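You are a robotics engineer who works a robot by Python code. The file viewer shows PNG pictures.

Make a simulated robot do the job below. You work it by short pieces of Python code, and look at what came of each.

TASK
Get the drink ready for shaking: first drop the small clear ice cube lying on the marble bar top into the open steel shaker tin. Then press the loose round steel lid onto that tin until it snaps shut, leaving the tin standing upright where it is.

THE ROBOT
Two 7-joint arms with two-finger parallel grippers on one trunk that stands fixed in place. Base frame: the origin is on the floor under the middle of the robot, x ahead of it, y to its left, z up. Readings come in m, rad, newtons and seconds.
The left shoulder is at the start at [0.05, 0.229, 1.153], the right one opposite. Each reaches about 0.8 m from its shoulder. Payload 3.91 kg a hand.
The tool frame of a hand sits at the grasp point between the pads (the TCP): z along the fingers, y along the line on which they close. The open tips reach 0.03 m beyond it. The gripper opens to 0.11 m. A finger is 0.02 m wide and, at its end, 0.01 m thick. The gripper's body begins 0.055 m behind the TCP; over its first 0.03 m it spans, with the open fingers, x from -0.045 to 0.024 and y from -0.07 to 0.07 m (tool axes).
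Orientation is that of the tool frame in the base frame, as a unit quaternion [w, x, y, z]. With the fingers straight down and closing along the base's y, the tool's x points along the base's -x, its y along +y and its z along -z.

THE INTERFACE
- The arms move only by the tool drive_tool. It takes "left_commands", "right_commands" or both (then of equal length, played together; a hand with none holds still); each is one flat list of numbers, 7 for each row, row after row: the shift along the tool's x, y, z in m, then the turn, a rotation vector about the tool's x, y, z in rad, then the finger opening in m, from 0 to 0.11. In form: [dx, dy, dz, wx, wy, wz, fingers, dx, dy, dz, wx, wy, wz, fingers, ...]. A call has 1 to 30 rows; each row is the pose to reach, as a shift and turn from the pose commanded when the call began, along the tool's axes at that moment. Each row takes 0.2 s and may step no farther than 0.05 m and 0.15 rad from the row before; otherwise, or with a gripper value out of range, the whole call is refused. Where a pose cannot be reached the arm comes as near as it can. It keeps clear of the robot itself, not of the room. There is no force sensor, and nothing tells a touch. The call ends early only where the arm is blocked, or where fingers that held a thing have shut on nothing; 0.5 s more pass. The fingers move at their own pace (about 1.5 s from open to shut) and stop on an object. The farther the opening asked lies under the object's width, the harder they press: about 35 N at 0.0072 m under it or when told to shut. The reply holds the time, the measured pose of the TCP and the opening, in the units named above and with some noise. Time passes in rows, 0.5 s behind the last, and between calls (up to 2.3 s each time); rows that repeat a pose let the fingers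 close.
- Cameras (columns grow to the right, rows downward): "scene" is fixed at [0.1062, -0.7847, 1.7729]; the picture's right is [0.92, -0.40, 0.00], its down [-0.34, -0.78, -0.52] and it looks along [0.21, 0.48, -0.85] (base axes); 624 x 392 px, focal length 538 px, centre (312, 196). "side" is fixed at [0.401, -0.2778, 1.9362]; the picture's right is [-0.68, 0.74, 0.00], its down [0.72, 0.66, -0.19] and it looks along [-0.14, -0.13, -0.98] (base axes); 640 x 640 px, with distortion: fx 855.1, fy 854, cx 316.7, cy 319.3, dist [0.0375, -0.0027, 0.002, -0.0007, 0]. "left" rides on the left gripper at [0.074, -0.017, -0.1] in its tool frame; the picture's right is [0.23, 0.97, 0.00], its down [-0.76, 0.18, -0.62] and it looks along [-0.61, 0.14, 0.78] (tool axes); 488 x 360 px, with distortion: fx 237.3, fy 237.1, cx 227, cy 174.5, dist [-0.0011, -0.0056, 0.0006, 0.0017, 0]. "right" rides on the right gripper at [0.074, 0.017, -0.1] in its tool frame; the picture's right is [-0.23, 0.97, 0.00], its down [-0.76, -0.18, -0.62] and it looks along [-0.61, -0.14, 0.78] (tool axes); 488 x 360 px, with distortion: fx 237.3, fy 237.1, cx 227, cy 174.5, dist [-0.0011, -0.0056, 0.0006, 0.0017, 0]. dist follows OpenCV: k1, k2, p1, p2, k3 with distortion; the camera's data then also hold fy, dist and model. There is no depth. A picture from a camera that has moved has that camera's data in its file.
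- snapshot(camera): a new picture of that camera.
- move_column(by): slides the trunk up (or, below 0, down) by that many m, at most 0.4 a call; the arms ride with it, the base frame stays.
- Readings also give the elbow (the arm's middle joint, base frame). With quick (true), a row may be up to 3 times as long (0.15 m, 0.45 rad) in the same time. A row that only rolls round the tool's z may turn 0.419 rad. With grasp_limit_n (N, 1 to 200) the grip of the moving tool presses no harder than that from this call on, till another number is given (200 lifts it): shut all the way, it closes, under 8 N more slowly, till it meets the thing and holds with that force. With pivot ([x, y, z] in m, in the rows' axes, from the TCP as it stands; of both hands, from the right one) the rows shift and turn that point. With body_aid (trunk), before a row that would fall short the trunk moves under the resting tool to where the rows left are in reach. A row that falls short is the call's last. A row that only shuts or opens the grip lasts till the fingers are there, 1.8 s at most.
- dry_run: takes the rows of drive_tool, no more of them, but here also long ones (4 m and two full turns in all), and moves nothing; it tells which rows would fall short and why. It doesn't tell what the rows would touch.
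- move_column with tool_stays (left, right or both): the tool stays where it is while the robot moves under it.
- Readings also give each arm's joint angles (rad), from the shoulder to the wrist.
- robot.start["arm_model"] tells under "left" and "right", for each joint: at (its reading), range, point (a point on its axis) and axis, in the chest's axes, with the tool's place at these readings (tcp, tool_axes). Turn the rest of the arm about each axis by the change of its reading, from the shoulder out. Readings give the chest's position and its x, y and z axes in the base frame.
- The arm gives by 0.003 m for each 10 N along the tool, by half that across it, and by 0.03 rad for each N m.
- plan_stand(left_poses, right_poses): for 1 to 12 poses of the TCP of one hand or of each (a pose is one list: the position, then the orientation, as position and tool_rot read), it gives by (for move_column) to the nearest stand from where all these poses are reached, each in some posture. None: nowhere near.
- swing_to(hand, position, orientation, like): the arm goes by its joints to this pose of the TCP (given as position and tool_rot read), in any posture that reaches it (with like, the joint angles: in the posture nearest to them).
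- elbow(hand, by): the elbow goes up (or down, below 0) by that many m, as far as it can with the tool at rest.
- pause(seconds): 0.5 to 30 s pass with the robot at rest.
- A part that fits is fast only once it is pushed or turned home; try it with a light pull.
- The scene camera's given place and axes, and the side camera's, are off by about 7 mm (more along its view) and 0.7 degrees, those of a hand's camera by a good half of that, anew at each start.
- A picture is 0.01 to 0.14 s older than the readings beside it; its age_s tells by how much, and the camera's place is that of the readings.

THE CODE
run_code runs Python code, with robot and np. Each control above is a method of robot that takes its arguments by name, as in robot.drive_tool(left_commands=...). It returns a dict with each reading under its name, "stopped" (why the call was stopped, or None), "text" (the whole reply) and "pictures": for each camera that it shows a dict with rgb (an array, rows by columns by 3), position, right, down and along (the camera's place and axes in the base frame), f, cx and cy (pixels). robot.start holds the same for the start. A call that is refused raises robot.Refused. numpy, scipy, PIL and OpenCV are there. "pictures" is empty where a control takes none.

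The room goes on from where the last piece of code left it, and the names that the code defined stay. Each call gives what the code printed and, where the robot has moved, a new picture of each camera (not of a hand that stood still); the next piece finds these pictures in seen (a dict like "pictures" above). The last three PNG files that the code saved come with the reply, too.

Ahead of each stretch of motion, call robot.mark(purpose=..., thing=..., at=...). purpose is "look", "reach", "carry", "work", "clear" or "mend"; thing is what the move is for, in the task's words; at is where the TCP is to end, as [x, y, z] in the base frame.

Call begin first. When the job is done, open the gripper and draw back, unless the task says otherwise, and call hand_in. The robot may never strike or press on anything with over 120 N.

Request:
begin()

```text
The code runs in /workdir/runs/start0.
clock: 0.0
left_position: [0.3516, -0.0296, 1.3162]
left_tool_rot: [-0.001, 0.0, 1.0, 0.0]
left_opening: 0.1103
left_joint angles: [2.32, 0.052, -1.384, 1.166, -0.908, 2.011, -1.801]
left_elbow: [0.2753, 0.2285, 1.3683]
right_position: [0.2277, -0.3488, 1.3234]
right_tool_rot: [0.0, 0.0, 1.0, 0.0]
right_opening: 0.1099
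right_joint angles: [0.4, 2.375, 0.305, 1.763, -0.574, 2.011, -2.751]
right_elbow: [-0.0223, -0.4379, 1.371]
trunk travel left (down, up): [-0.373, 0.13]
chest position: [0.0008, 0.0003, 1.1531]
chest axes: [[1.0, 0.0, 0.0], [0.0, 1.0, 0.0], [0.0, 0.0, 1.0]]
at 0 s; pictures: scene, right, left, side
```

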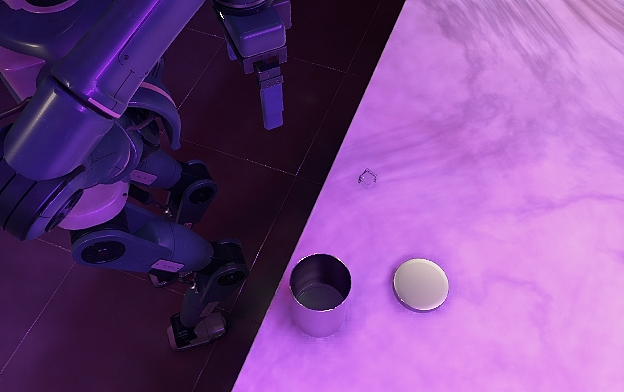

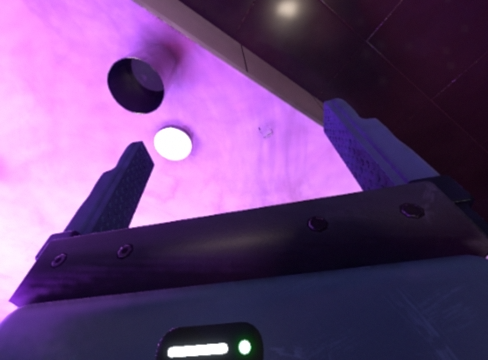

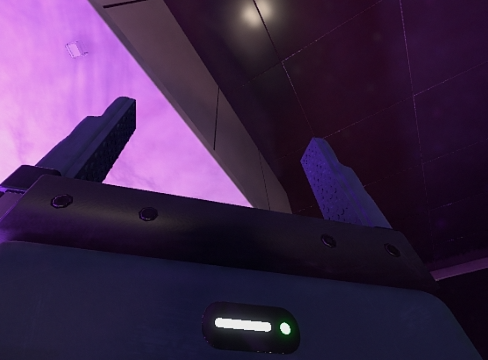

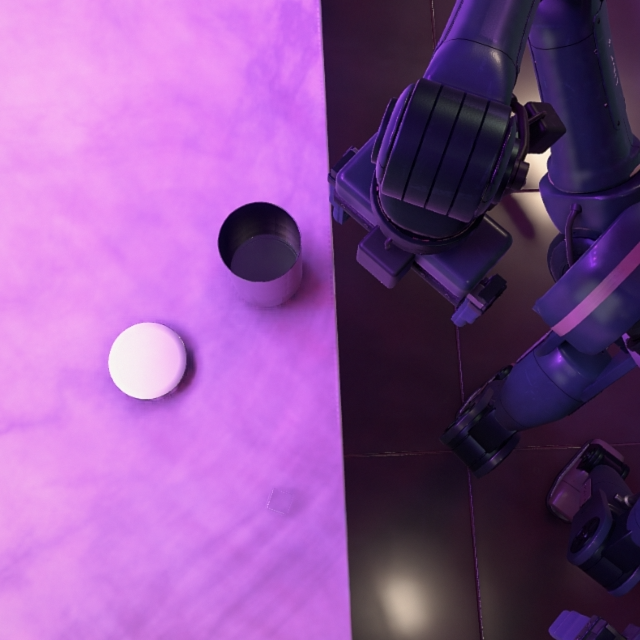

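```python
from PIL import Image
import cv2
S=robot.start
print(S.keys())
for k,p in S['pictures'].items():
    print(k,{a:(b if a!='rgb' else b.shape) for a,b in p.items()})
print(S['arm_model'])
def crop(p,box,scale,name):
    im=Image.fromarray(np.asarray(p['rgb']).astype(np.uint8)).crop(box)
    im=im.resize((im.width*scale,im.height*scale),Image.BICUBIC); im.save(name)
P=S['pictures']
crop(P['scene'],(270,150,470,350),5,'a.png')
crop(P['side'],(90,180,340,540),3,'b.png')
crop(P['right'],(90,30,290,180),5,'c.png')
```

```text
dict_keys(['stopped', 'text', 'clock', 'left_position', 'left_tool_rot', 'left_opening', 'left_joint angles', 'left_elbow', 'right_position', 'right_tool_rot', 'right_opening', 'right_joint angles', 'right_elbow', 'trunk travel left (down, up)', 'chest position', 'chest axes', 'pictures', 'arm_model'])
scene {'position': array([ 0.1062, -0.7847,  1.7729]), 'right': array([ 0.9155, -0.4022,  0.    ]), 'down': array([-0.343 , -0.7807, -0.5223]), 'along': array([ 0.2101,  0.4782, -0.8527]), 'f': 538.5, 'cx': 312.0, 'cy': 196.0, 'age_s': 0.115, 'rgb': (392, 624, 3)}
right {'position': array([ 0.1527, -0.3311,  1.4237]), 'right': array([0.2287, 0.9735, 0.0018]), 'down': array([ 0.7614, -0.18  ,  0.6228]), 'along': array([ 0.6066, -0.1411, -0.7823]), 'f': 237.3, 'cx': 227.0, 'cy': 174.5, 'fy': 237.1, 'dist': array([-0.0011, -0.0056,  0.0006,  0.0017,  0.    ]), 'model': 'radial', 'age_s': 0.095, 'rgb': (360, 488, 3)}
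left {'position': array([ 0.2762, -0.0474,  1.4172]), 'right': array([-0.2278,  0.9737, -0.0018]), 'down': array([0.7618, 0.1793, 0.6224]), 'along': array([ 0.6064,  0.1405, -0.7827]), 'f': 237.3, 'cx': 227.0, 'cy': 174.5, 'fy': 237.1, 'dist': array([-0.0011, -0.0056,  0.0006,  0.0017,  0.    ]), 'model': 'radial', 'age_s': 0.115, 'rgb': (360, 488, 3)}
side {'position': array([ 0.401 , -0.2778,  1.9362]), 'right': array([-0.677,  0.736,  0.   ]), 'down': array([ 0.7219,  0.664 , -0.1949]), 'along': array([-0.1434, -0.1319, -0.9808]), 'f': 855.1, 'cx': 316.7, 'cy': 319.3, 'fy': 854.0, 'dist': array([ 0.0375, -0.0027,  0.002 , -0.0007,  0.    ]), 'model': 'radial', 'age_s': 0.089, 'rgb': (640, 640, 3)}
{'left': {'at': [2.31919, 0.05288, -1.38335, 1.16571, -0.90792, 2.00992, -1.80066], 'range': [[-1.15192, 2.96706], [-0.40143, 2.56563], [-2.56563, 2.56563], [0.03491, 2.51327], [-2.86234, 2.86234], [-2.00713, 2.00713], [-3.00197, 3.00197]], 'point': [[0.05, 0.1646, 0.0], [0.05, 0.229, 0.0], [0.1181, 0.2339, 0.0632], [0.2751, 0.2258, 0.2141], [0.3091, 0.1499, 0.2661], [0.3513, -0.0298, 0.353], [0.3513, -0.0298, 0.298]], 'axis': [[0.0, -1.0, 0.0], [-0.6804, 0.0, 0.7328], [-0.7318, -0.0529, -0.6795], [0.6757, -0.1861, -0.7133], [-0.2069, 0.8808, -0.4258], [0.9735, 0.2286, -0.0001], [-0.0001, 0.0008, 1.0]], 'slides': [False, False, False, False, False, False, False], 'tcp': [0.3513, -0.0299, 0.163], 'tool_axes': [[-1.0, -0.0008, -0.0001], [-0.0008, 1.0, -0.0008], [0.0001, -0.0008, -1.0]]}, 'right': {'at': [0.39898, 2.37609, 0.30578, 1.76296, -0.57474, 2.00992, -2.75046], 'range': [[-1.15192, 2.96706], [-0.40143, 2.56563], [-2.56563, 2.56563], [0.03491, 2.51327], [-2.86234, 2.86234], [-2.00713, 2.00713], [-3.00197, 3.00197]], 'point': [[0.05, -0.1646, 0.0], [0.05, -0.229, 0.0], [0.0239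, -0.2934, 0.0618], [-0.0209, -0.4394, 0.2172], [0.0569, -0.4191, 0.2733], [0.2276, -0.3486, 0.3601], [0.2276, -0.3486, 0.3051]], 'axis': [[0.0, -1.0, 0.0], [-0.9214, 0.0, -0.3885], [-0.2802, -0.6928, 0.6644], [-0.5341, 0.6876, 0.4918], [0.8365, 0.3454, 0.4255], [-0.3816, 0.9243, -0.0002], [0.0003, -0.0001, -1.0]], 'slides': [False, False, False, False, False, False, False], 'tcp': [0.2277, -0.3486, 0.1701], 'tool_axes': [[-1.0, -0.0003, -0.0003], [-0.0003, 1.0, -0.0001], [0.0003, -0.0001, -1.0]]}}
at 0 s; pictures: a.png, b.png, c.png
```

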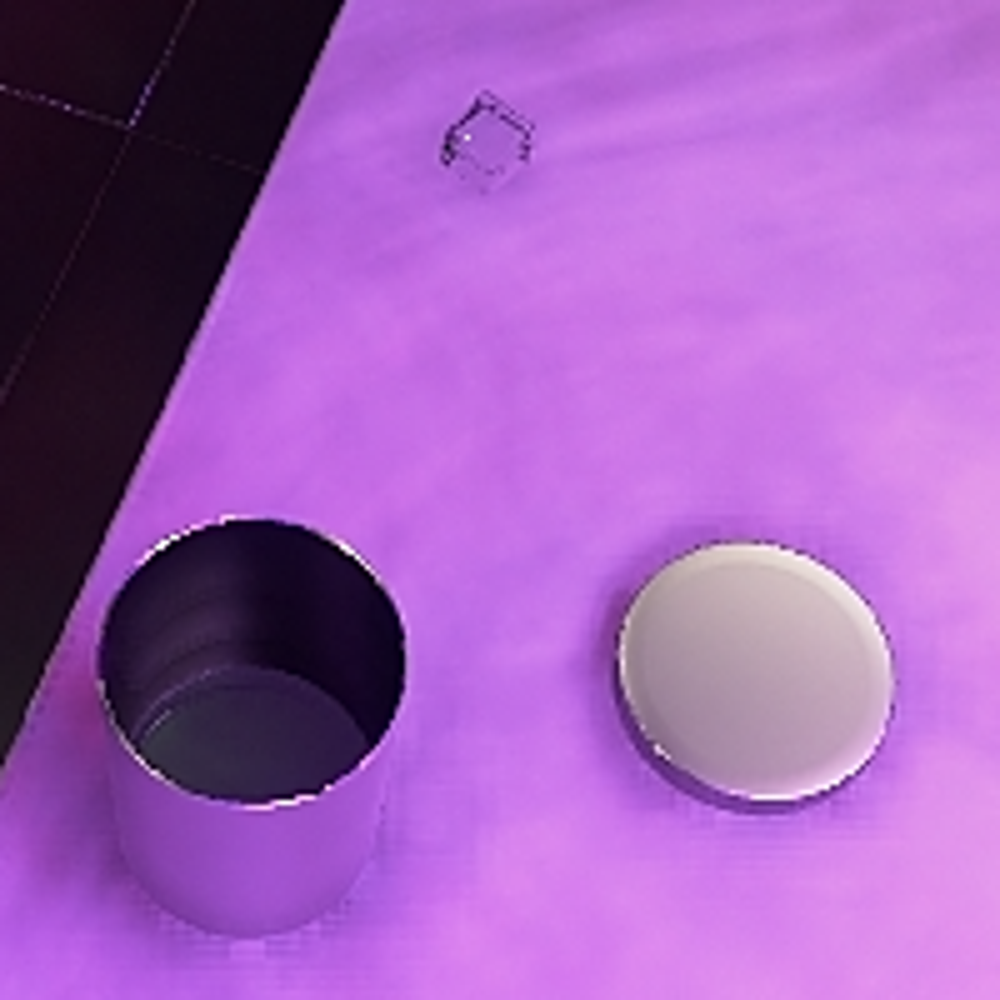

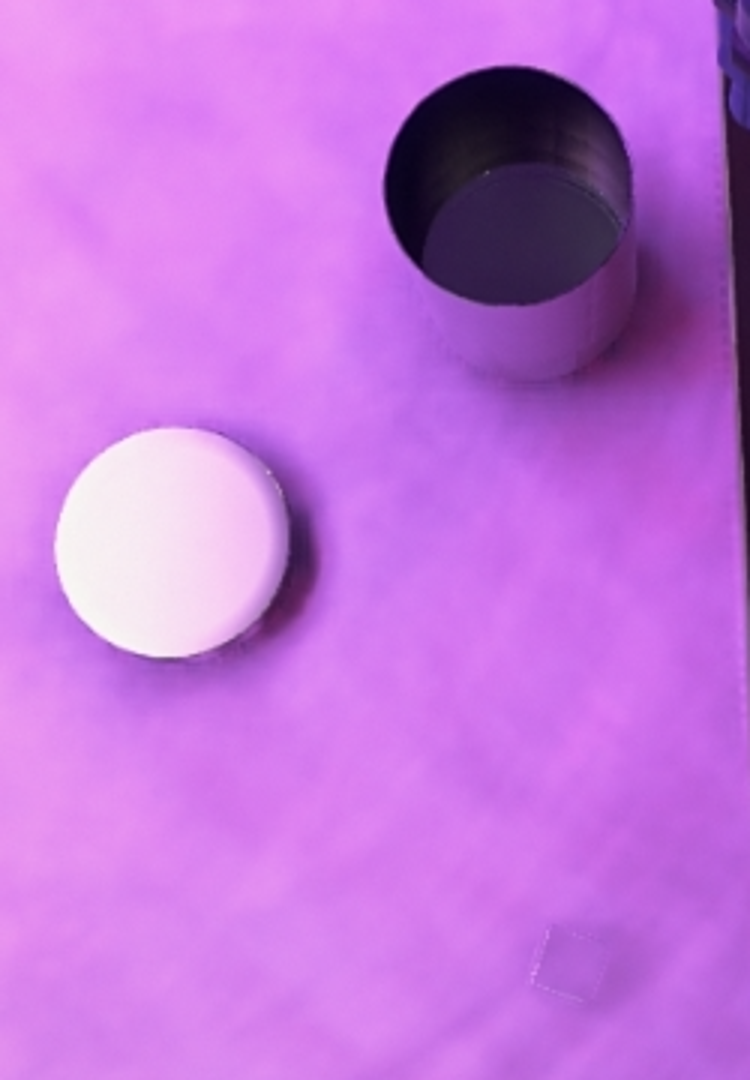

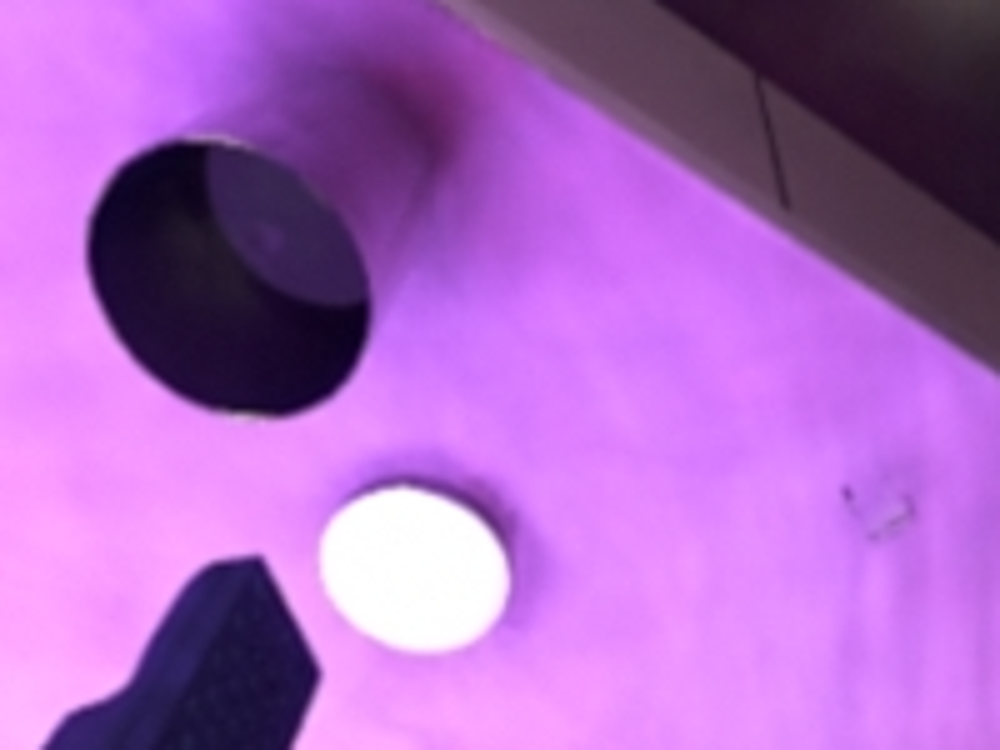

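```python
from scipy.spatial.transform import Rotation as Rot
from scipy.optimize import least_squares
def camRK(p):
    R=np.array([p['right'],p['down'],p['along']],float)
    U,_,Vt=np.linalg.svd(R); R=U@Vt
    K=np.array([[p['f'],0,p['cx']],[0,p.get('fy',p['f']),p['cy']],[0,0,1.]])
    d=np.array(p.get('dist',np.zeros(5)),float)
    return R,K,d
def ray(p,uv):
    R,K,d=camRK(p)
    n=cv2.undistortPoints(np.array([[uv]],float),K,d)[0,0]
    v=R.T@np.array([n[0],n[1],1.]); return np.array(p['position'],float),v/np.linalg.norm(v)
def proj(p,X):
    R,K,d=camRK(p)
    X=np.atleast_2d(np.array(X,float))
    Xc=(X-np.array(p['position']))@R.T
    return cv2.projectPoints(Xc,np.zeros(3),np.zeros(3),K,d)[0][:,0]
def tri(obs):
    A=np.zeros((3,3));b=np.zeros(3);rs=[]
    for p,uv in obs:
        o,v=ray(p,uv);M=np.eye(3)-np.outer(v,v);A+=M;b+=M@o;rs.append((o,M))
    X=np.linalg.solve(A,b)
    return X,[round(float(np.linalg.norm(M@(X-o))),4) for o,M in rs]
def onz(p,uv,z):
    o,v=ray(p,uv);return o+v*(z-o[2])/v[2]
np.set_printoptions(precision=4,suppress=True)
P0=P
obs={'tin':{'scene':(270+252/5,150+661/5),'side':(90+508/3,180+185/3),'right':(90+229/5,30+277/5)},
'lid':{'scene':(270+756/5,150+670/5),'side':(90+172/3,180+542/3),'right':(90+415/5,30+569/5)},
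'ice':{'scene':(270+488/5,150+142/5),'side':(90+570/3,180+964/3),'right':(90+880/5,30+508/5),'left':(76,49)}}
for n,o in obs.items():
    print(n,tri([(P[c],np.array(uv)-.5) for c,uv in o.items()]))
    cs=list(o)
    for i in range(len(cs)):
        for j in range(i):
            print('  ',cs[i],cs[j],tri([(P[c],np.array(o[c])-.5) for c in (cs[i],cs[j])]))
crop(P['left'],(50,25,110,75),14,'a.png')
crop(P['side'],(255,475,305,525),16,'b.png')
crop(P['scene'],(345,155,395,205),16,'c.png')
```

```text
tin (array([ 0.2433, -0.5072,  1.0234]), [0.0022, 0.0025, 0.001])
   side scene (array([ 0.2437, -0.5068,  1.0225]), [0.0023, 0.0023])
   right scene (array([ 0.2416, -0.5069,  1.026 ]), [0.0006, 0.0006])
   right side (array([ 0.2444, -0.5099,  1.0173]), [0.0008, 0.0008])
lid (array([ 0.4246, -0.5349,  0.903 ]), [0.0037, 0.0027, 0.0018])
   side scene (array([ 0.425 , -0.5342,  0.8986]), [0.0028, 0.0028])
   right scene (array([ 0.4212, -0.5348,  0.9078]), [0.002, 0.002])
   right side (array([ 0.427 , -0.5362,  0.9011]), [0.0011, 0.0011])
ice (array([ 0.435 , -0.3051,  0.9152]), [0.0054, 0.0064, 0.0039, 0.0055])
   side scene (array([ 0.4386, -0.3002,  0.8975]), [0.0022, 0.0022])
   right scene (array([ 0.436 , -0.3042,  0.9115]), [0.0046, 0.0046])
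   right side (array([ 0.4401, -0.3019,  0.9128]), [0.0009, 0.0009])
   left scene (array([ 0.4306, -0.3091,  0.9158]), [0.0008, 0.0008])
   left side (array([ 0.4346, -0.3035,  0.922 ]), [0.0057, 0.0057])
   left right (array([ 0.4289, -0.3031,  0.9297]), [0.0018, 0.0018])
at 0 s; pictures: a.png, b.png, c.png
```

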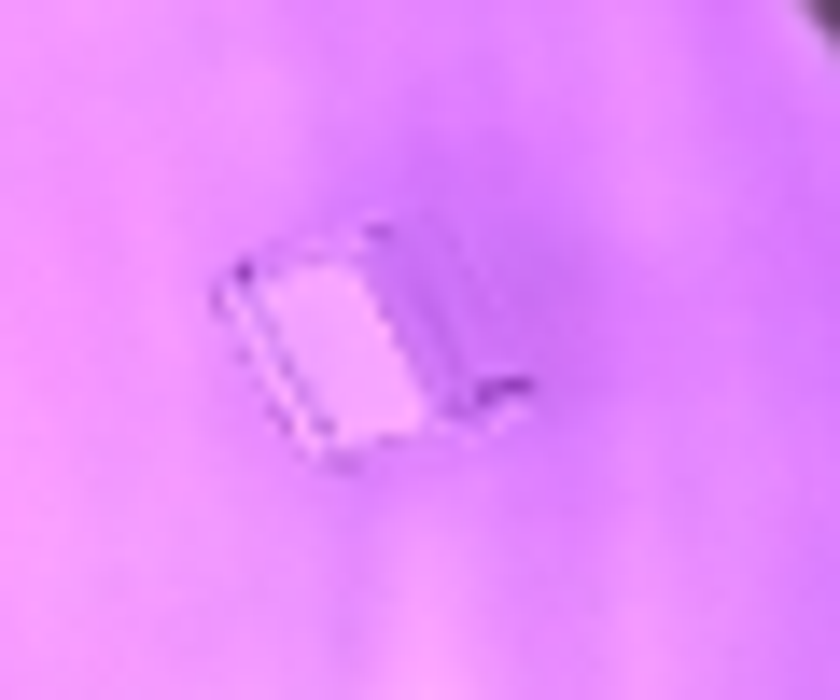

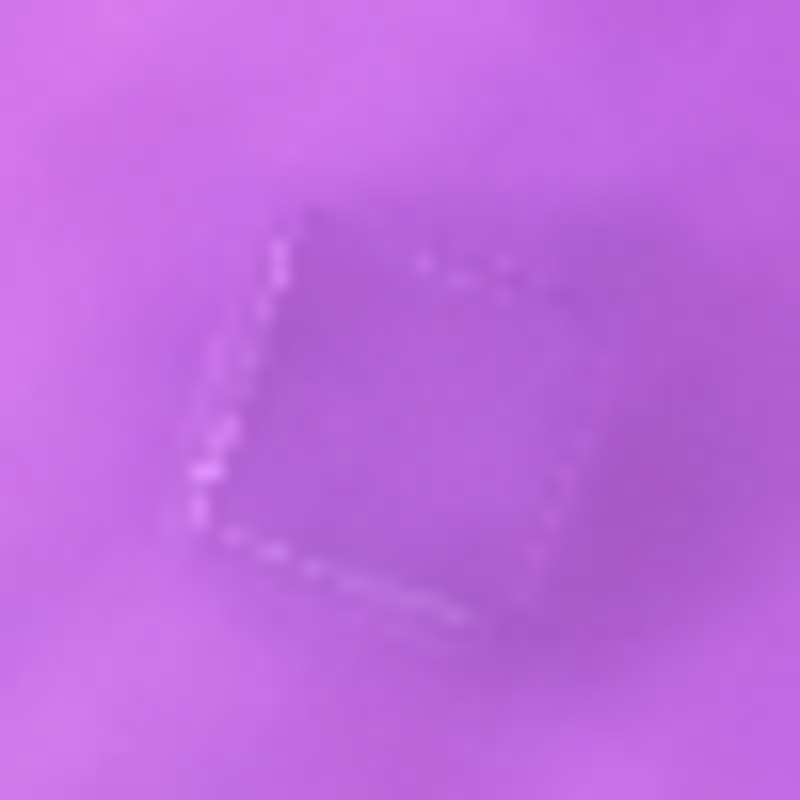

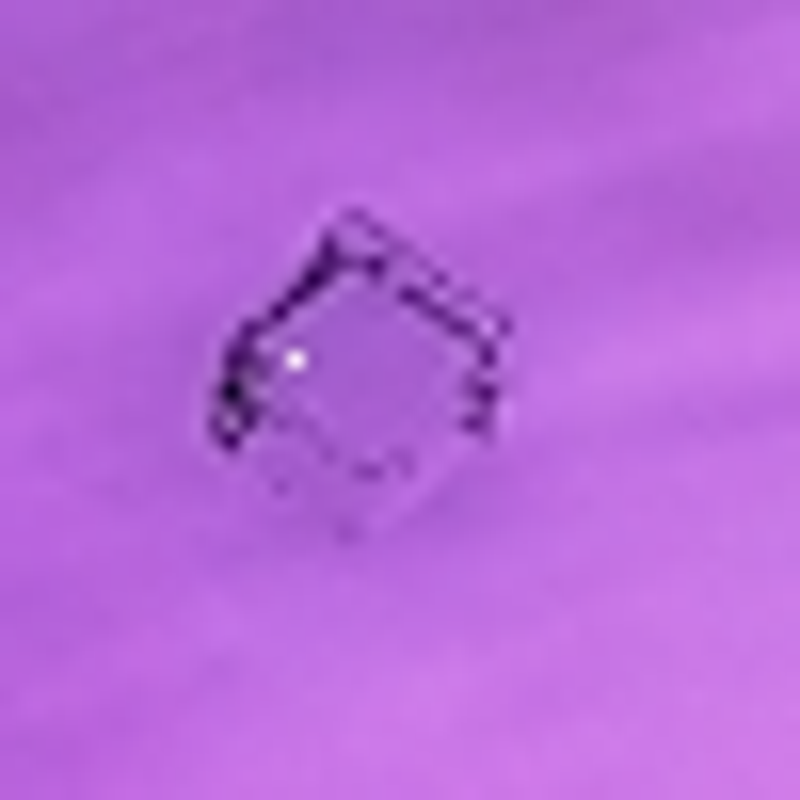

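```python
from scipy.ndimage import map_coordinates, gaussian_filter
def edge_pts(p,c,r0,r1,n=72,sign=0,ch=None):
    im=np.asarray(p['rgb']).astype(float)
    g=im.mean(2) if ch is None else im[...,ch]
    g=gaussian_filter(g,0.6)
    out=[]
    for a in np.linspace(0,2*np.pi,n,endpoint=False):
        rs=np.arange(r0,r1,0.1)
        v=map_coordinates(g,[c[1]+rs*np.sin(a),c[0]+rs*np.cos(a)],order=3,mode='nearest')
        d=np.gradient(v); d=np.abs(d) if sign==0 else d*sign
        i=np.argmax(d); out.append((c[0]+rs[i]*np.cos(a),c[1]+rs[i]*np.sin(a)))
    return np.array(out)
def circ_fit(p,pts,z):
    X=np.array([onz(p,u,z) for u in pts])[:,:2]
    f=lambda q:np.linalg.norm(X-q[:2],axis=1)-q[2]
    r=least_squares(f,[*X.mean(0),0.04],loss='soft_l1',f_scale=0.0005)
    return r.x,np.median(np.abs(f(r.x)))
E={}
E['tin','scene']=edge_pts(P['scene'],(320,281.7),24,35,sign=1)
E['tin','side']=edge_pts(P['side'],(259,241),35,46,sign=1)
E['tin','right']=edge_pts(P['right'],(135.3,85),21,34,sign=1)
E['lid','scene']=edge_pts(P['scene'],(420.7,283.5),22,31,sign=-1,ch=1)
E['lid','side']=edge_pts(P['side'],(147,360),34,43,sign=-1,ch=1)
E['lid','right']=edge_pts(P['right'],(172.5,143.3),13,23,sign=-1,ch=1)
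for (n,c),pts in E.items():
    for z in ([1.015,1.025] if n=='tin' else [0.9,0.91]):
        print(n,c,z,circ_fit(P[c],pts,z))
# bar edge
for z in (0.88,0.89,0.90):
    print(z)
    for c,uvs in {'scene':[(405,0),(232,390)],'side':[(321,0),(351,639)],'right':[(180,32),(289,104)],'left':[(88,0),(252,206)]}.items():
        a,b=[onz(P[c],u,z) for u in uvs]
        d=(b-a)[:2];d/=np.linalg.norm(d); d*=np.sign(d[0]); nn=np.array([d[1],-d[0]])
        print(c,a,b,np.degrees(np.arctan2(d[1],d[0])),nn@(np.array([0.35,-0.3])-a[:2]))
# tin base front point
for z in (0.88,0.89,0.90):
    print(z,np.linalg.norm(onz(P['scene'],(270+245/5-.5,150+937/5-.5),z)[:2]-[0.2416,-0.5065]),np.linalg.norm(onz(P['side'],(90+535/3-.5,180+381/3-.5),z)[:2]-[0.2455,-0.508]))
for u in [(300,205),(615,310),(515,630),(195,525)]:
    print(onz(P['side'],(255+u[0]/16-.5,475+u[1]/16-.5),0.915))
```

```text
tin scene 1.015 (array([ 0.2437, -0.502 ,  0.0457]), np.float64(0.00028888807089861787))
tin scene 1.025 (array([ 0.2419, -0.5058,  0.0451]), np.float64(0.0002853899734624639))
tin side 1.015 (array([ 0.2444, -0.5094,  0.0464]), np.float64(0.0002766337952580314))
tin side 1.025 (array([ 0.2461, -0.5068,  0.0459]), np.float64(0.00027385143632249406))
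tin right 1.015 (array([ 0.2486, -0.5129,  0.0469]), np.float64(0.0002545235198076756))
tin right 1.025 (array([ 0.2463, -0.5084,  0.0458]), np.float64(0.0002492770303721345))
lid scene 0.9 (array([ 0.4224, -0.5327,  0.0472]), np.float64(0.00021851812577175847))
lid scene 0.91 (array([ 0.4188, -0.5356,  0.0467]), np.float64(0.0002156879777074766))
lid side 0.9 (array([ 0.427 , -0.5355,  0.0474]), np.float64(0.00018936810662247006))
lid side 0.91 (array([ 0.4267, -0.533 ,  0.047 ]), np.float64(0.00018774348814102823))
lid right 0.9 (array([ 0.4304, -0.5388,  0.0482]), np.float64(0.00027670357947635893))
lid right 0.91 (array([ 0.4251, -0.5349,  0.0473]), np.float64(0.00027138362006907946))
0.88
scene [0.7706 0.149  0.88  ] [ 0.0638 -0.5645  0.88  ] 45.26841112094921 0.017203387799995685
side [-0.0828 -0.7147  0.88  ] [ 0.4991 -0.1332  0.88  ] 44.98517955333745 0.01261723187984534
right [ 0.2006 -0.4375  0.88  ] [ 0.4    -0.2375  0.88  ] 45.07543645427108 0.008724424324423592
left [ 0.3519 -0.2933  0.88  ] [0.8006 0.1573 0.88  ] 45.12124532677473 0.003325766305432169
0.89
scene [0.7632 0.1385 0.89  ] [ 0.0642 -0.567   0.89  ] 45.2684111209492 0.01513002733442458
side [-0.0782 -0.7106  0.89  ] [ 0.4981 -0.1345  0.89  ] 44.98517955333744 0.012305089123644369
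right [ 0.1997 -0.4355  0.89  ] [ 0.3955 -0.2392  0.89  ] 45.075436454271085 0.010729376655270467
left [ 0.3505 -0.2888  0.89  ] [0.7909 0.1534 0.89  ] 45.12124532677474 0.007555212074450431
0.9
scene [0.7557 0.1281 0.9   ] [ 0.0647 -0.5694  0.9   ] 45.26841112094922 0.013056666868853444
side [-0.0736 -0.7065  0.9   ] [ 0.4972 -0.1359  0.9   ] 44.98517955333744 0.011992946367443564
right [ 0.1988 -0.4335  0.9   ] [ 0.3909 -0.241   0.9   ] 45.075436454271085 0.012734328986117356
left [ 0.3491 -0.2842  0.9   ] [0.7811 0.1496 0.9   ] 45.12124532677473 0.011784657843468811
0.88 0.039162646607259814 0.04400221090939631
0.89 0.042189027641121625 0.046176804911359046
0.9 0.0452154292557619 0.04835564742330585
[ 0.4336 -0.3168  0.915 ]
[ 0.4235 -0.2948  0.915 ]
[ 0.445  -0.2847  0.915 ]
[ 0.4553 -0.3069  0.915 ]
at 0 s; pictures: none, as the robot has not moved
```

```python
R0=np.diag([-1.,1,-1])
def Ry(deg): return Rot.from_euler('z',deg,degrees=True).as_matrix()@R0
def q2R(q): return Rot.from_quat([q[1],q[2],q[3],q[0]]).as_matrix()
def R2q(R): q=Rot.from_matrix(R).as_quat(); return [q[3],q[0],q[1],q[2]]
cmd={'p':np.array([0.2277,-0.3486,1.3232]),'R':R0.copy(),'g':0.11}
def rows_for(poses):
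    out=[]
    for p,R,g in poses:
        out+=list(cmd['R'].T@(np.array(p)-cmd['p']))+list(Rot.from_matrix(cmd['R'].T@R).as_rotvec())+[float(g)]
    return [float(x) for x in out]
for y1,y2 in [(25,25),(25,-30),(-65,-65),(-65,-45)]:
    seq=[([0.436,-0.303,1.02],Ry(y1),.06),([0.436,-0.303,0.935],Ry(y1),.06),([0.42,-0.32,1.09],Ry(y1),.06),([0.244,-0.508,1.09],Ry(y2),.06),([0.244,-0.508,1.03],Ry(y2),.06),([0.244,-0.508,1.09],Ry(y2),.06),([0.425,-0.535,1.08],Ry(y2),.06),([0.425,-0.535,0.935],Ry(y2),.06),([0.425,-0.535,1.09],Ry(y2),.06),([0.244,-0.508,1.09],Ry(y2),.06),([0.244,-0.508,1.03],Ry(y2),.06)]
    r=robot.dry_run(right_commands=rows_for(seq)); print(y1,y2,r['text'],'\n')
print(r.keys())
```

```text
25 25 right hand would fall short: row 4, 5, 6, 7, 8, 9, 10, 11 (row 4: joint 1, 7 at its end (1 is at the shoulder); short by 0.147 m and 0.0 rad; another posture of the arm reaches the last pose; with body_aid the robot looks for a place from which the rows are in reach) 

25 -30 every row is in reach 

-65 -65 every row is in reach 

-65 -45 every row is in reach 

dict_keys(['stopped', 'text', 'every row is in reach', 'pictures'])
at 0 s; pictures: scene, side
```

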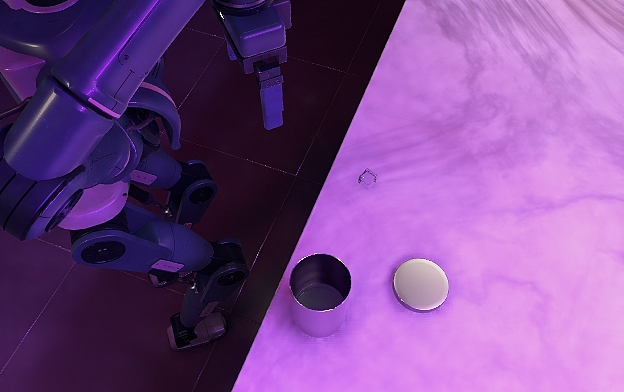

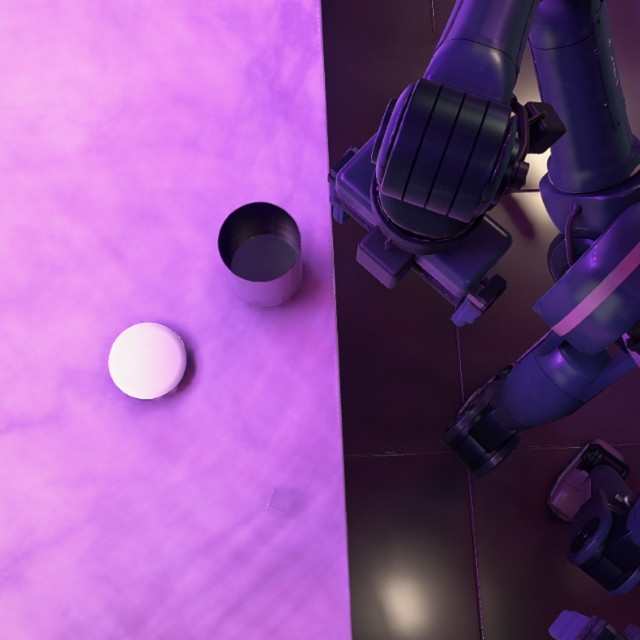

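```python
from scipy.spatial.transform import Slerp
log=[]
def drive(poses,**kw):
    r=robot.drive_tool(right_commands=rows_for(poses),**kw)
    p,R,g=poses[-1]; cmd.update(p=np.array(p,float),R=R.copy(),g=g)
    log.append(r)
    Rm=q2R(r['right_tool_rot'])
    print('stopped',r['stopped'],'pos',r['right_position'],'cmd',cmd['p'],'roterr',Rot.from_matrix(Rm@R.T).as_rotvec(),'open',r['right_opening'],'q',r['right_joint angles'],'chest',r['chest position'])
    return r
def ease(n):
    t=np.arange(1,n+1)/n; return (1-np.cos(np.pi*t))/2
def line(p,R=None,g=None,n=None,step=0.04):
    p=np.array(p,float);R=cmd['R'] if R is None else R; g=cmd['g'] if g is None else g
    rv=Rot.from_matrix(R@cmd['R'].T).as_rotvec()
    if n is None: n=int(max(2,np.ceil(np.linalg.norm(p-cmd['p'])/step*np.pi/2),np.ceil(np.linalg.norm(rv)/0.13*np.pi/2)))
    return [(cmd['p']+s*(p-cmd['p']),Rot.from_rotvec(rv*s).as_matrix()@cmd['R'],cmd['g']+s*(g-cmd['g'])) for s in ease(n)]
def bez(ctrl,R=None,g=None,n=None,step=0.04):
    from math import comb
    C=np.array([cmd['p']]+[np.array(c,float) for c in ctrl]);k=len(C)-1
    t=np.linspace(0,1,400);B=sum(comb(k,i)*((1-t)**(k-i)*t**i)[:,None]*C[i] for i in range(k+1))
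    L=np.r_[0,np.cumsum(np.linalg.norm(np.diff(B,axis=0),axis=1))]
    R=cmd['R'] if R is None else R; g=cmd['g'] if g is None else g
    rv=Rot.from_matrix(R@cmd['R'].T).as_rotvec()
    if n is None: n=int(max(2,np.ceil(L[-1]/step*np.pi/2),np.ceil(np.linalg.norm(rv)/0.13*np.pi/2)))
    return [(np.array([np.interp(s*L[-1],L,B[:,j]) for j in range(3)]),Rot.from_rotvec(rv*s).as_matrix()@cmd['R'],cmd['g']+s*(g-cmd['g'])) for s in ease(n)]
tgt=[0.436,-0.303,0.99]
robot.mark(purpose="reach",thing="ice cube",at=[0.436,-0.303,0.935])
r=drive(line(tgt,Ry(-65),0.06))
```

```text
stopped None pos [0.4356, -0.3031, 0.9896] cmd [ 0.436 -0.303  0.99 ] roterr [ 0.0023 -0.0038  0.0001] open 0.061 q [-0.675, 2.363, 0.431, 1.874, -1.058, 1.054, -1.401] chest [0.0012, -0.0002, 1.1525]
at 4 s; pictures: scene, right, side
```

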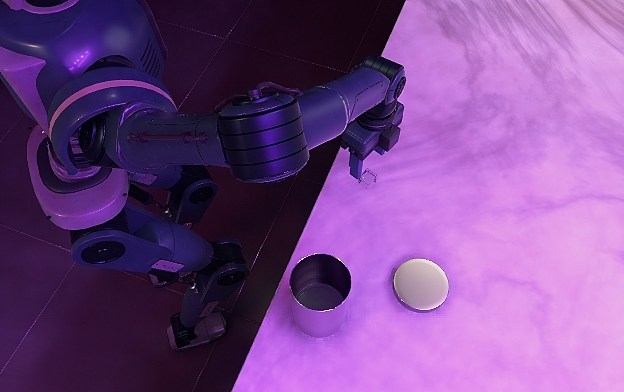

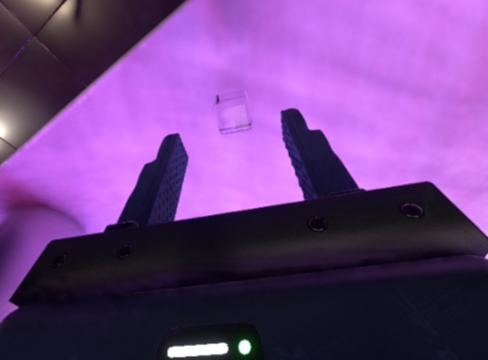

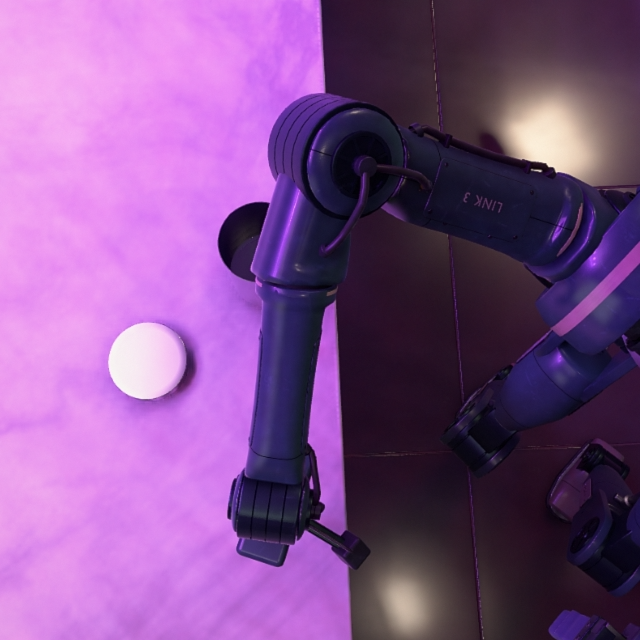

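```python
P1=dict(seen); print(r['right_elbow'])
print({a:b for a,b in P1['right'].items() if a!='rgb'})
crop(P1['right'],(200,75,270,145),14,'a.png')
crop(P1['right'],(110,70,370,240),4,'b.png')
```

```text
[0.2074, -0.4426, 1.3199]
{'position': array([ 0.4189, -0.2302,  1.0904]), 'right': array([0.979 , 0.2037, 0.0027]), 'down': array([ 0.1574, -0.7652,  0.6243]), 'along': array([ 0.1292, -0.6108, -0.7812]), 'f': 237.3, 'cx': 227.0, 'cy': 174.5, 'fy': 237.1, 'dist': array([-0.0011, -0.0056,  0.0006,  0.0017,  0.    ]), 'model': 'radial', 'age_s': 0.121}
at 4 s; pictures: a.png, b.png
```

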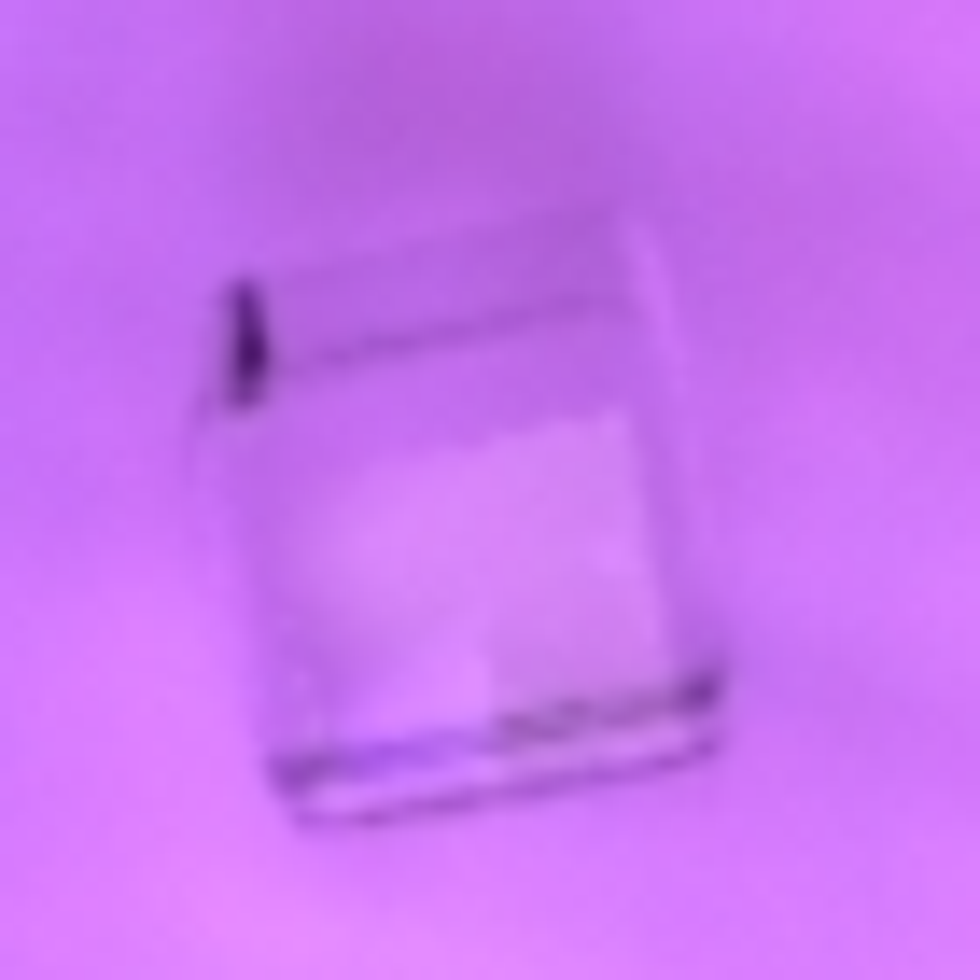

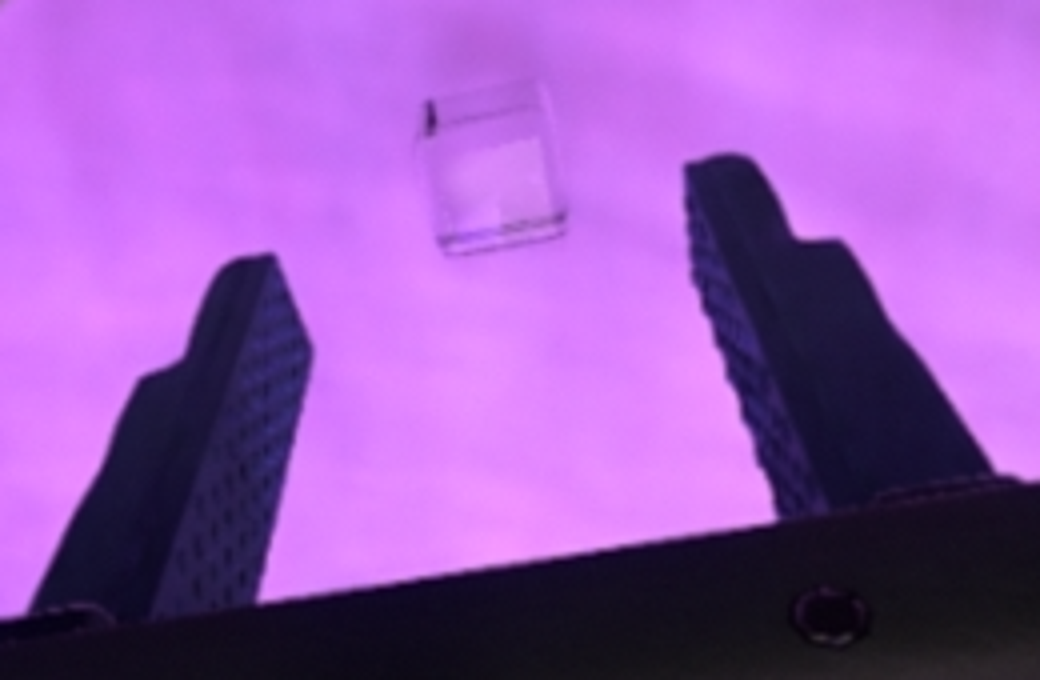

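```python
def toolpose(r): return np.array(r['right_position']),q2R(r['right_tool_rot'])
r1=r
pt,Rt=toolpose(r1)
for X,uv in [((0.01,-0.0305,0.03),(273,252)),((-0.01,-0.0305,0.03),(314,350)),((0.01,0.0305,0.03),(684,163))]:
    print(X,proj(P1['right'],pt+Rt@np.array(X)),np.array([110,70])+np.array(uv)/4-.5)
pt0,Rt0=toolpose(S)
for X,uv in [((0.01,-0.055,0.03),(260,555)),((-0.01,-0.055,0.03),(322,672))]:
    print(X,proj(P0['right'],pt0+Rt0@np.array(X)),np.array([90,30])+np.array(uv)/5-.5)
c=np.array([200,75])+np.array([465,520])/14-.5
print(tri([(P1['right'],c),(P0['right'],np.array(obs['ice']['right'])-.5)]))
print(tri([(P1['right'],c),(P0['left'],np.array(obs['ice']['left']))]))
print(tri([(P1['right'],c),(P0['scene'],np.array(obs['ice']['scene'])-.5)]))
for z in (0.905,0.913,0.92):
    X=onz(P1['right'],c,z);print(X,Rt.T@(X-pt))
for u,z in [((290,835),.925),((735,755),.925),((185,440),.925),((680,340),.925),((220,280),.9),((640,200),.9)]:
    X=onz(P1['right'],np.array([200,75])+np.array(u)/14-.5,z);print(X,Rt.T@(X-pt))
for z in (0.89,0.90,0.91):
    a,b=[onz(P1['right'],u,z) for u in [(187,0),(0,165)]]
    d=(b-a)[:2];d/=np.linalg.norm(d); d*=np.sign(d[0]); nn=np.array([d[1],-d[0]])
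    print(z,np.degrees(np.arctan2(d[1],d[0])),nn@(np.array([0.35,-0.3])-a[:2]))
```

```text
(0.01, -0.0305, 0.03) [[177.5676 133.5465]] [177.75 132.5 ]
(-0.01, -0.0305, 0.03) [[188.137  159.2515]] [188. 157.]
(0.01, 0.0305, 0.03) [[276.2333 112.2783]] [280.5  110.25]
(0.01, -0.055, 0.03) [[139.3538 145.5233]] [141.5 140.5]
(-0.01, -0.055, 0.03) [[152.4142 169.6714]] [153.9 163.9]
(array([ 0.4387, -0.3035,  0.9168]), [0.0008, 0.0008])
(array([ 0.4411, -0.3184,  0.8905]), [0.0032, 0.0032])
(array([ 0.4363, -0.306 ,  0.9091]), [0.0039, 0.0039])
[ 0.4406 -0.3091  0.905 ] [-0.0076  0.0016  0.0846]
[ 0.4397 -0.3057  0.913 ] [-0.0041  0.0023  0.0766]
[ 0.4389 -0.3027  0.92  ] [-0.0011  0.0028  0.0696]
[ 0.4328 -0.3208  0.925 ] [-0.0149 -0.0104  0.0645]
[ 0.4559 -0.311   0.925 ] [-0.0157  0.0148  0.0647]
[ 0.4231 -0.2992  0.925 ] [ 0.0087 -0.01    0.0646]
[ 0.4469 -0.289   0.925 ] [0.008  0.0159 0.0647]
[ 0.4241 -0.2998  0.9   ] [ 0.0078 -0.0094  0.0896]
[ 0.4467 -0.2904  0.9   ] [0.0067 0.0151 0.0897]
0.89 45.01679422430575 0.009052459667738036
0.9 45.01679422430576 0.008631061912978334
0.91 45.01679422430575 0.008209664158218648
at 4 s; pictures: none, as the robot has not moved
```

```python
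ice=[0.4378,-0.3052,0.937]
robot.mark(purpose="reach",thing="ice cube",at=ice)
r2=drive(line(ice,g=0.045,n=5))
r3=drive([(cmd['p'],cmd['R'],0.0)],grasp_limit_n=15)
crop(r2['pictures']['right'],(150,90,330,230),5,'a.png')
crop(r3['pictures']['right'],(150,90,330,230),5,'b.png')
```

```text
stopped None pos [0.4366, -0.3048, 0.9376] cmd [ 0.4378 -0.3052  0.937 ] roterr [ 0.0006 -0.0028  0.0001] open 0.0458 q [-0.801, 2.382, 0.405, 1.871, -1.127, 0.927, -1.368] chest [0.0012, -0.0003, 1.1525]
stopped None pos [0.4367, -0.3049, 0.9378] cmd [ 0.4378 -0.3052  0.937 ] roterr [ 0.0006 -0.0028  0.0001] open 0.0261 q [-0.801, 2.382, 0.405, 1.871, -1.127, 0.927, -1.368] chest [0.0012, -0.0003, 1.1525]
Traceback (most recent call last):
  File "code8", line 6, in <module>
    crop(r2['pictures']['right'],(150,90,330,230),5,'a.png')
         ~~~~~~~~~~~~~~^^^^^^^^^
KeyError: 'right'
at 7 s; pictures: scene, right, side
```

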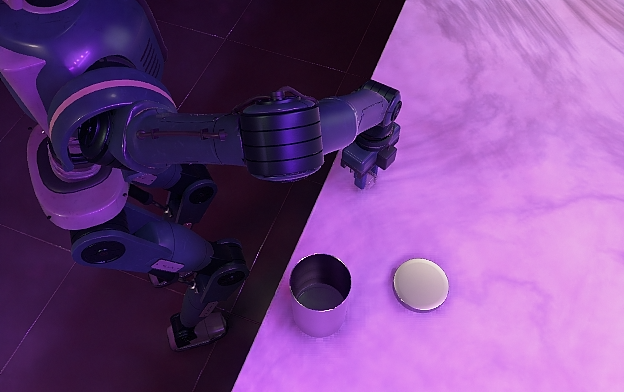

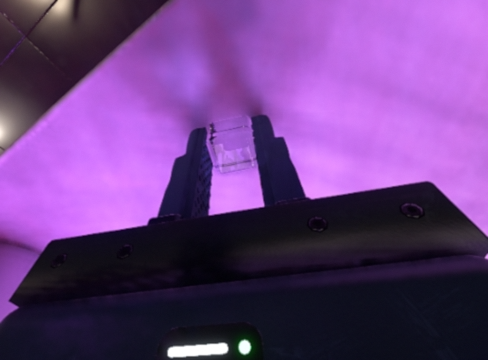

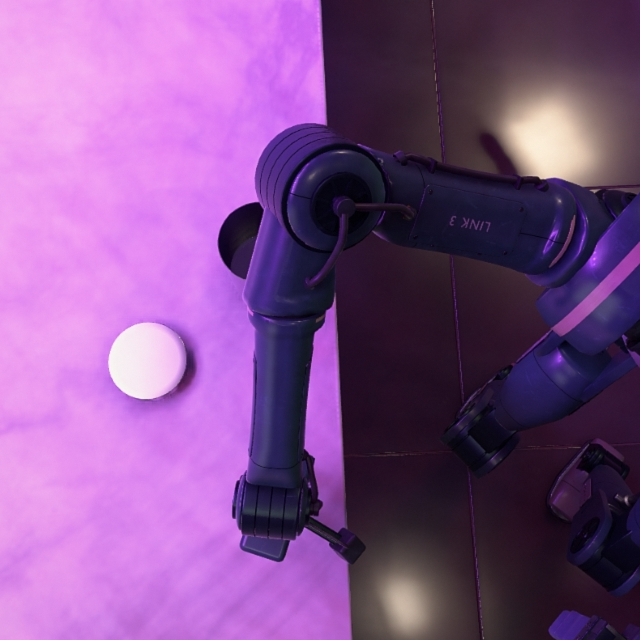

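```python
P3=dict(seen)
crop(P3['right'],(190,100,280,190),11,'a.png')
path=bez([[0.4378,-0.3052,1.09],[0.36,-0.39,1.11],[0.245,-0.508,1.085]])
print(len(path)); 
for p,_,_ in path: print(p,np.linalg.norm(p[:2]-[0.245,-0.508]))
print(robot.dry_run(right_commands=rows_for(path+[([0.245,-0.508,1.04],cmd['R'],0)]))['text'])
```

```text
15
[ 0.4378 -0.3052  0.9411] 0.27979221749574607
[ 0.4375 -0.3055  0.9532] 0.2793622232360362
[ 0.4362 -0.307   0.9728] 0.27742172090240025
[ 0.4324 -0.311   0.9985] 0.27188670675724935
[ 0.424  -0.3201  1.0277] 0.25953455992171304
[ 0.4087 -0.3365  1.0556] 0.2371007479970793
[ 0.3867 -0.36    1.0763] 0.20491381249265564
[ 0.3611 -0.3872  1.0882] 0.1675266611025187
[ 0.3348 -0.4148  1.0932] 0.1294324345589098
[ 0.31   -0.4408  1.0939] 0.09353654730563721
[ 0.288  -0.4636  1.0923] 0.061777796877820666
[ 0.2698 -0.4825  1.0898] 0.035595577130597335
[ 0.2562 -0.4965  1.0873] 0.016091645168866374
[ 0.2478 -0.5051  1.0856] 0.0040639975313204
[ 0.245 -0.508  1.085] 0.0
every row is in reach
at 7 s; pictures: scene, side, a.png
```

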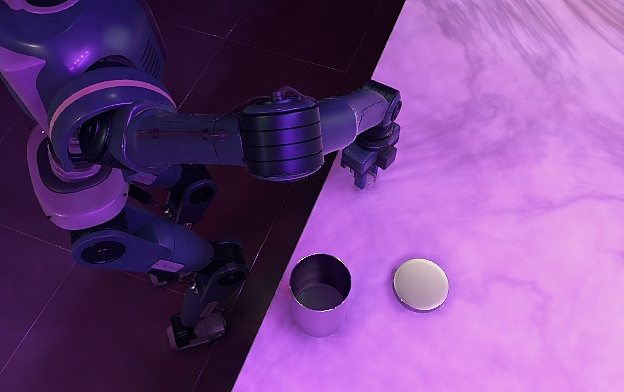

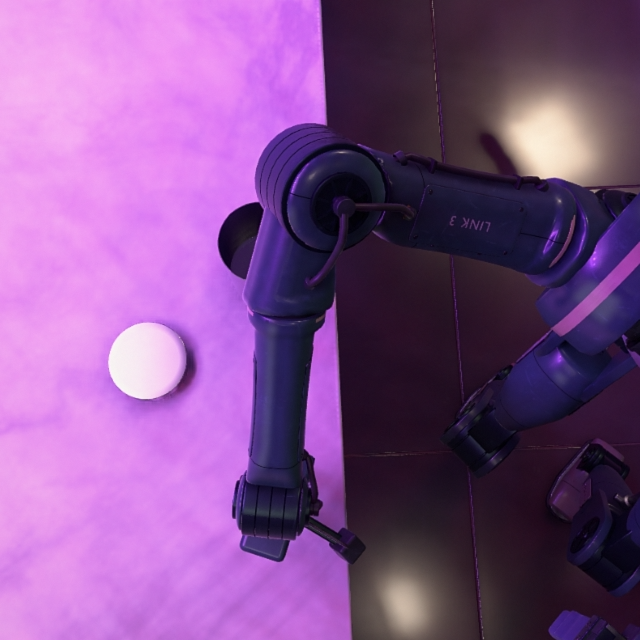

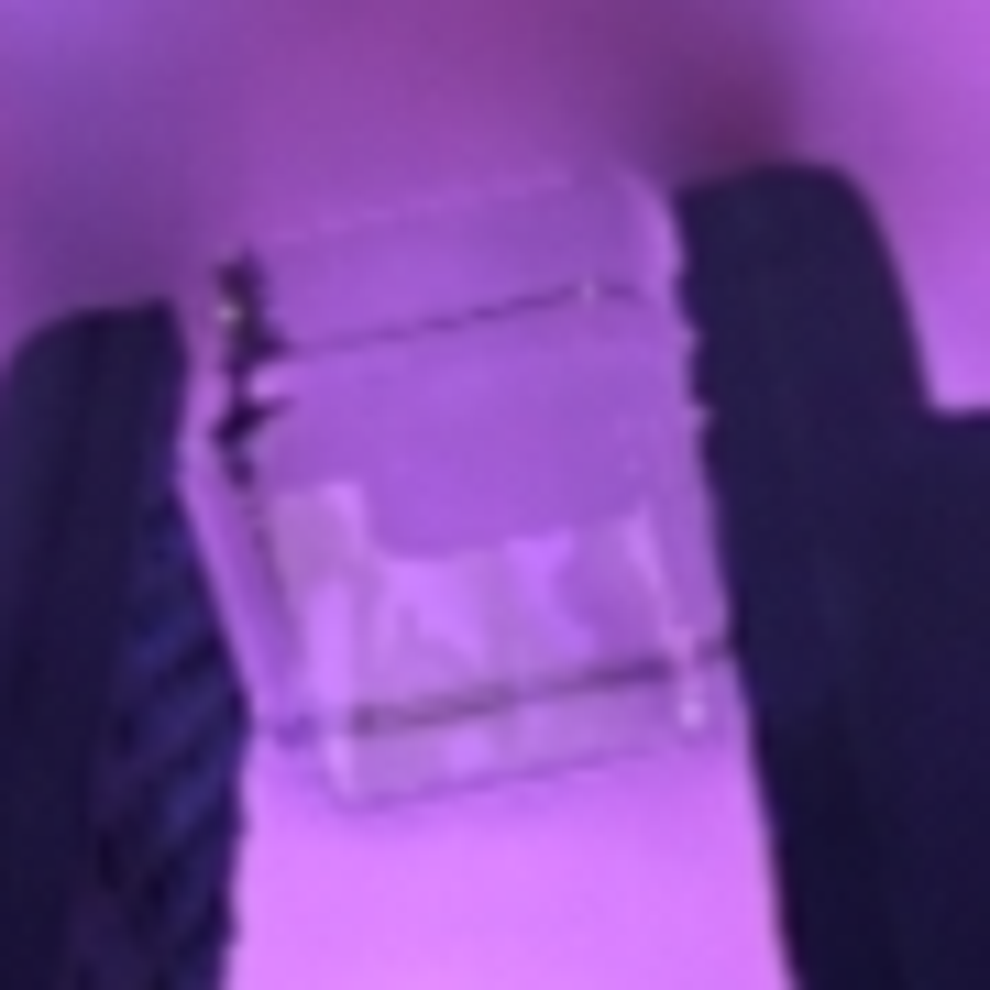

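```python
robot.mark(purpose="carry",thing="ice cube",at=[0.245,-0.508,1.03])
r4=drive(path)
```

```text
stopped None pos [0.2456, -0.5097, 1.0851] cmd [ 0.245 -0.508  1.085] roterr [ 0.0023 -0.0038  0.0001] open 0.0261 q [0.794, 2.162, -0.735, 2.005, -1.143, 1.529, -1.997] chest [-0.0008, 0.0001, 1.1541]
at 10 s; pictures: scene, right, side
```

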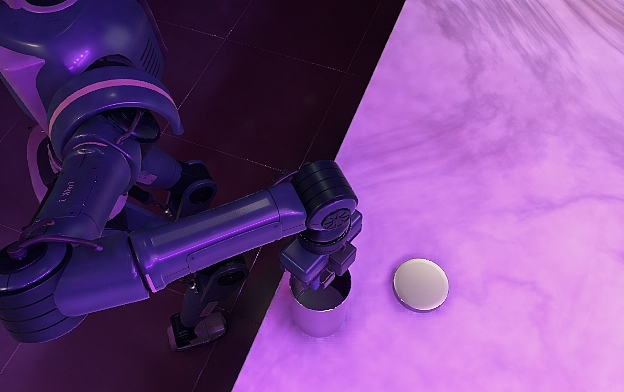

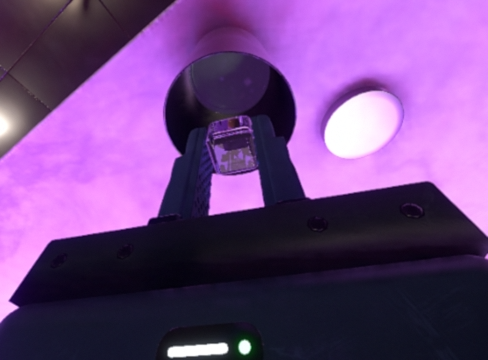

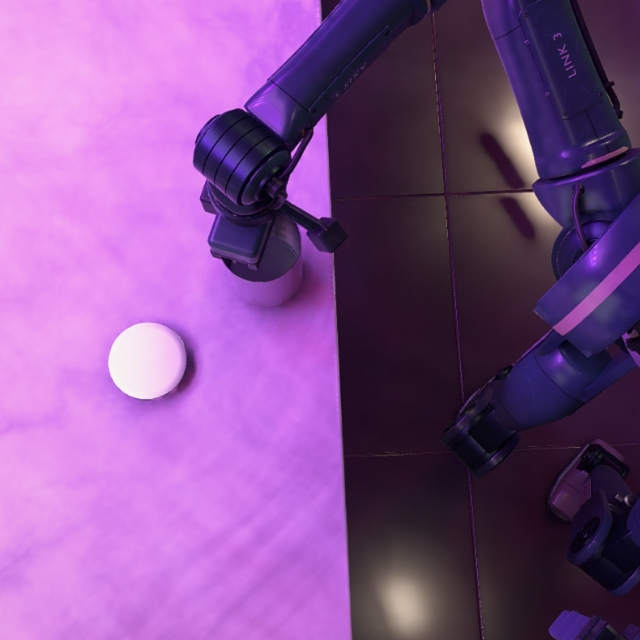

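```python
P4=dict(seen)
def avgshot(cam='right',n=6):
    rs=[robot.snapshot(camera=cam) for _ in range(n)]
    ps=[x['pictures'][cam] for x in rs]
    p=dict(ps[0]); p['rgb']=np.mean([np.asarray(q['rgb'],float) for q in ps],0)
    for k in ('position','right','down','along'): p[k]=np.mean([q[k] for q in ps],0)
    print('cam pos sd',np.std([q['position'] for q in ps],0),np.std([q['along'] for q in ps],0), [k for k in rs[0].keys()])
    if 'right_position' in rs[0]:
        p['tp']=np.mean([x['right_position'] for x in rs],0)
        p['tR']=Rot.from_matrix([q2R(x['right_tool_rot']) for x in rs]).mean().as_matrix()
        p['g']=np.mean([x['right_opening'] for x in rs]); print(p['tp'],p['g'],rs[-1].get('clock'))
    return p
A4=avgshot()
crop(A4,(150,15,320,185),6,'a.png')
crop(A4,(305,70,420,175),9,'b.png')
```

```text
cam pos sd [0. 0. 0.] [0. 0. 0.] ['stopped', 'text', 'taken', 'pictures']
at 10 s; pictures: a.png, b.png
```

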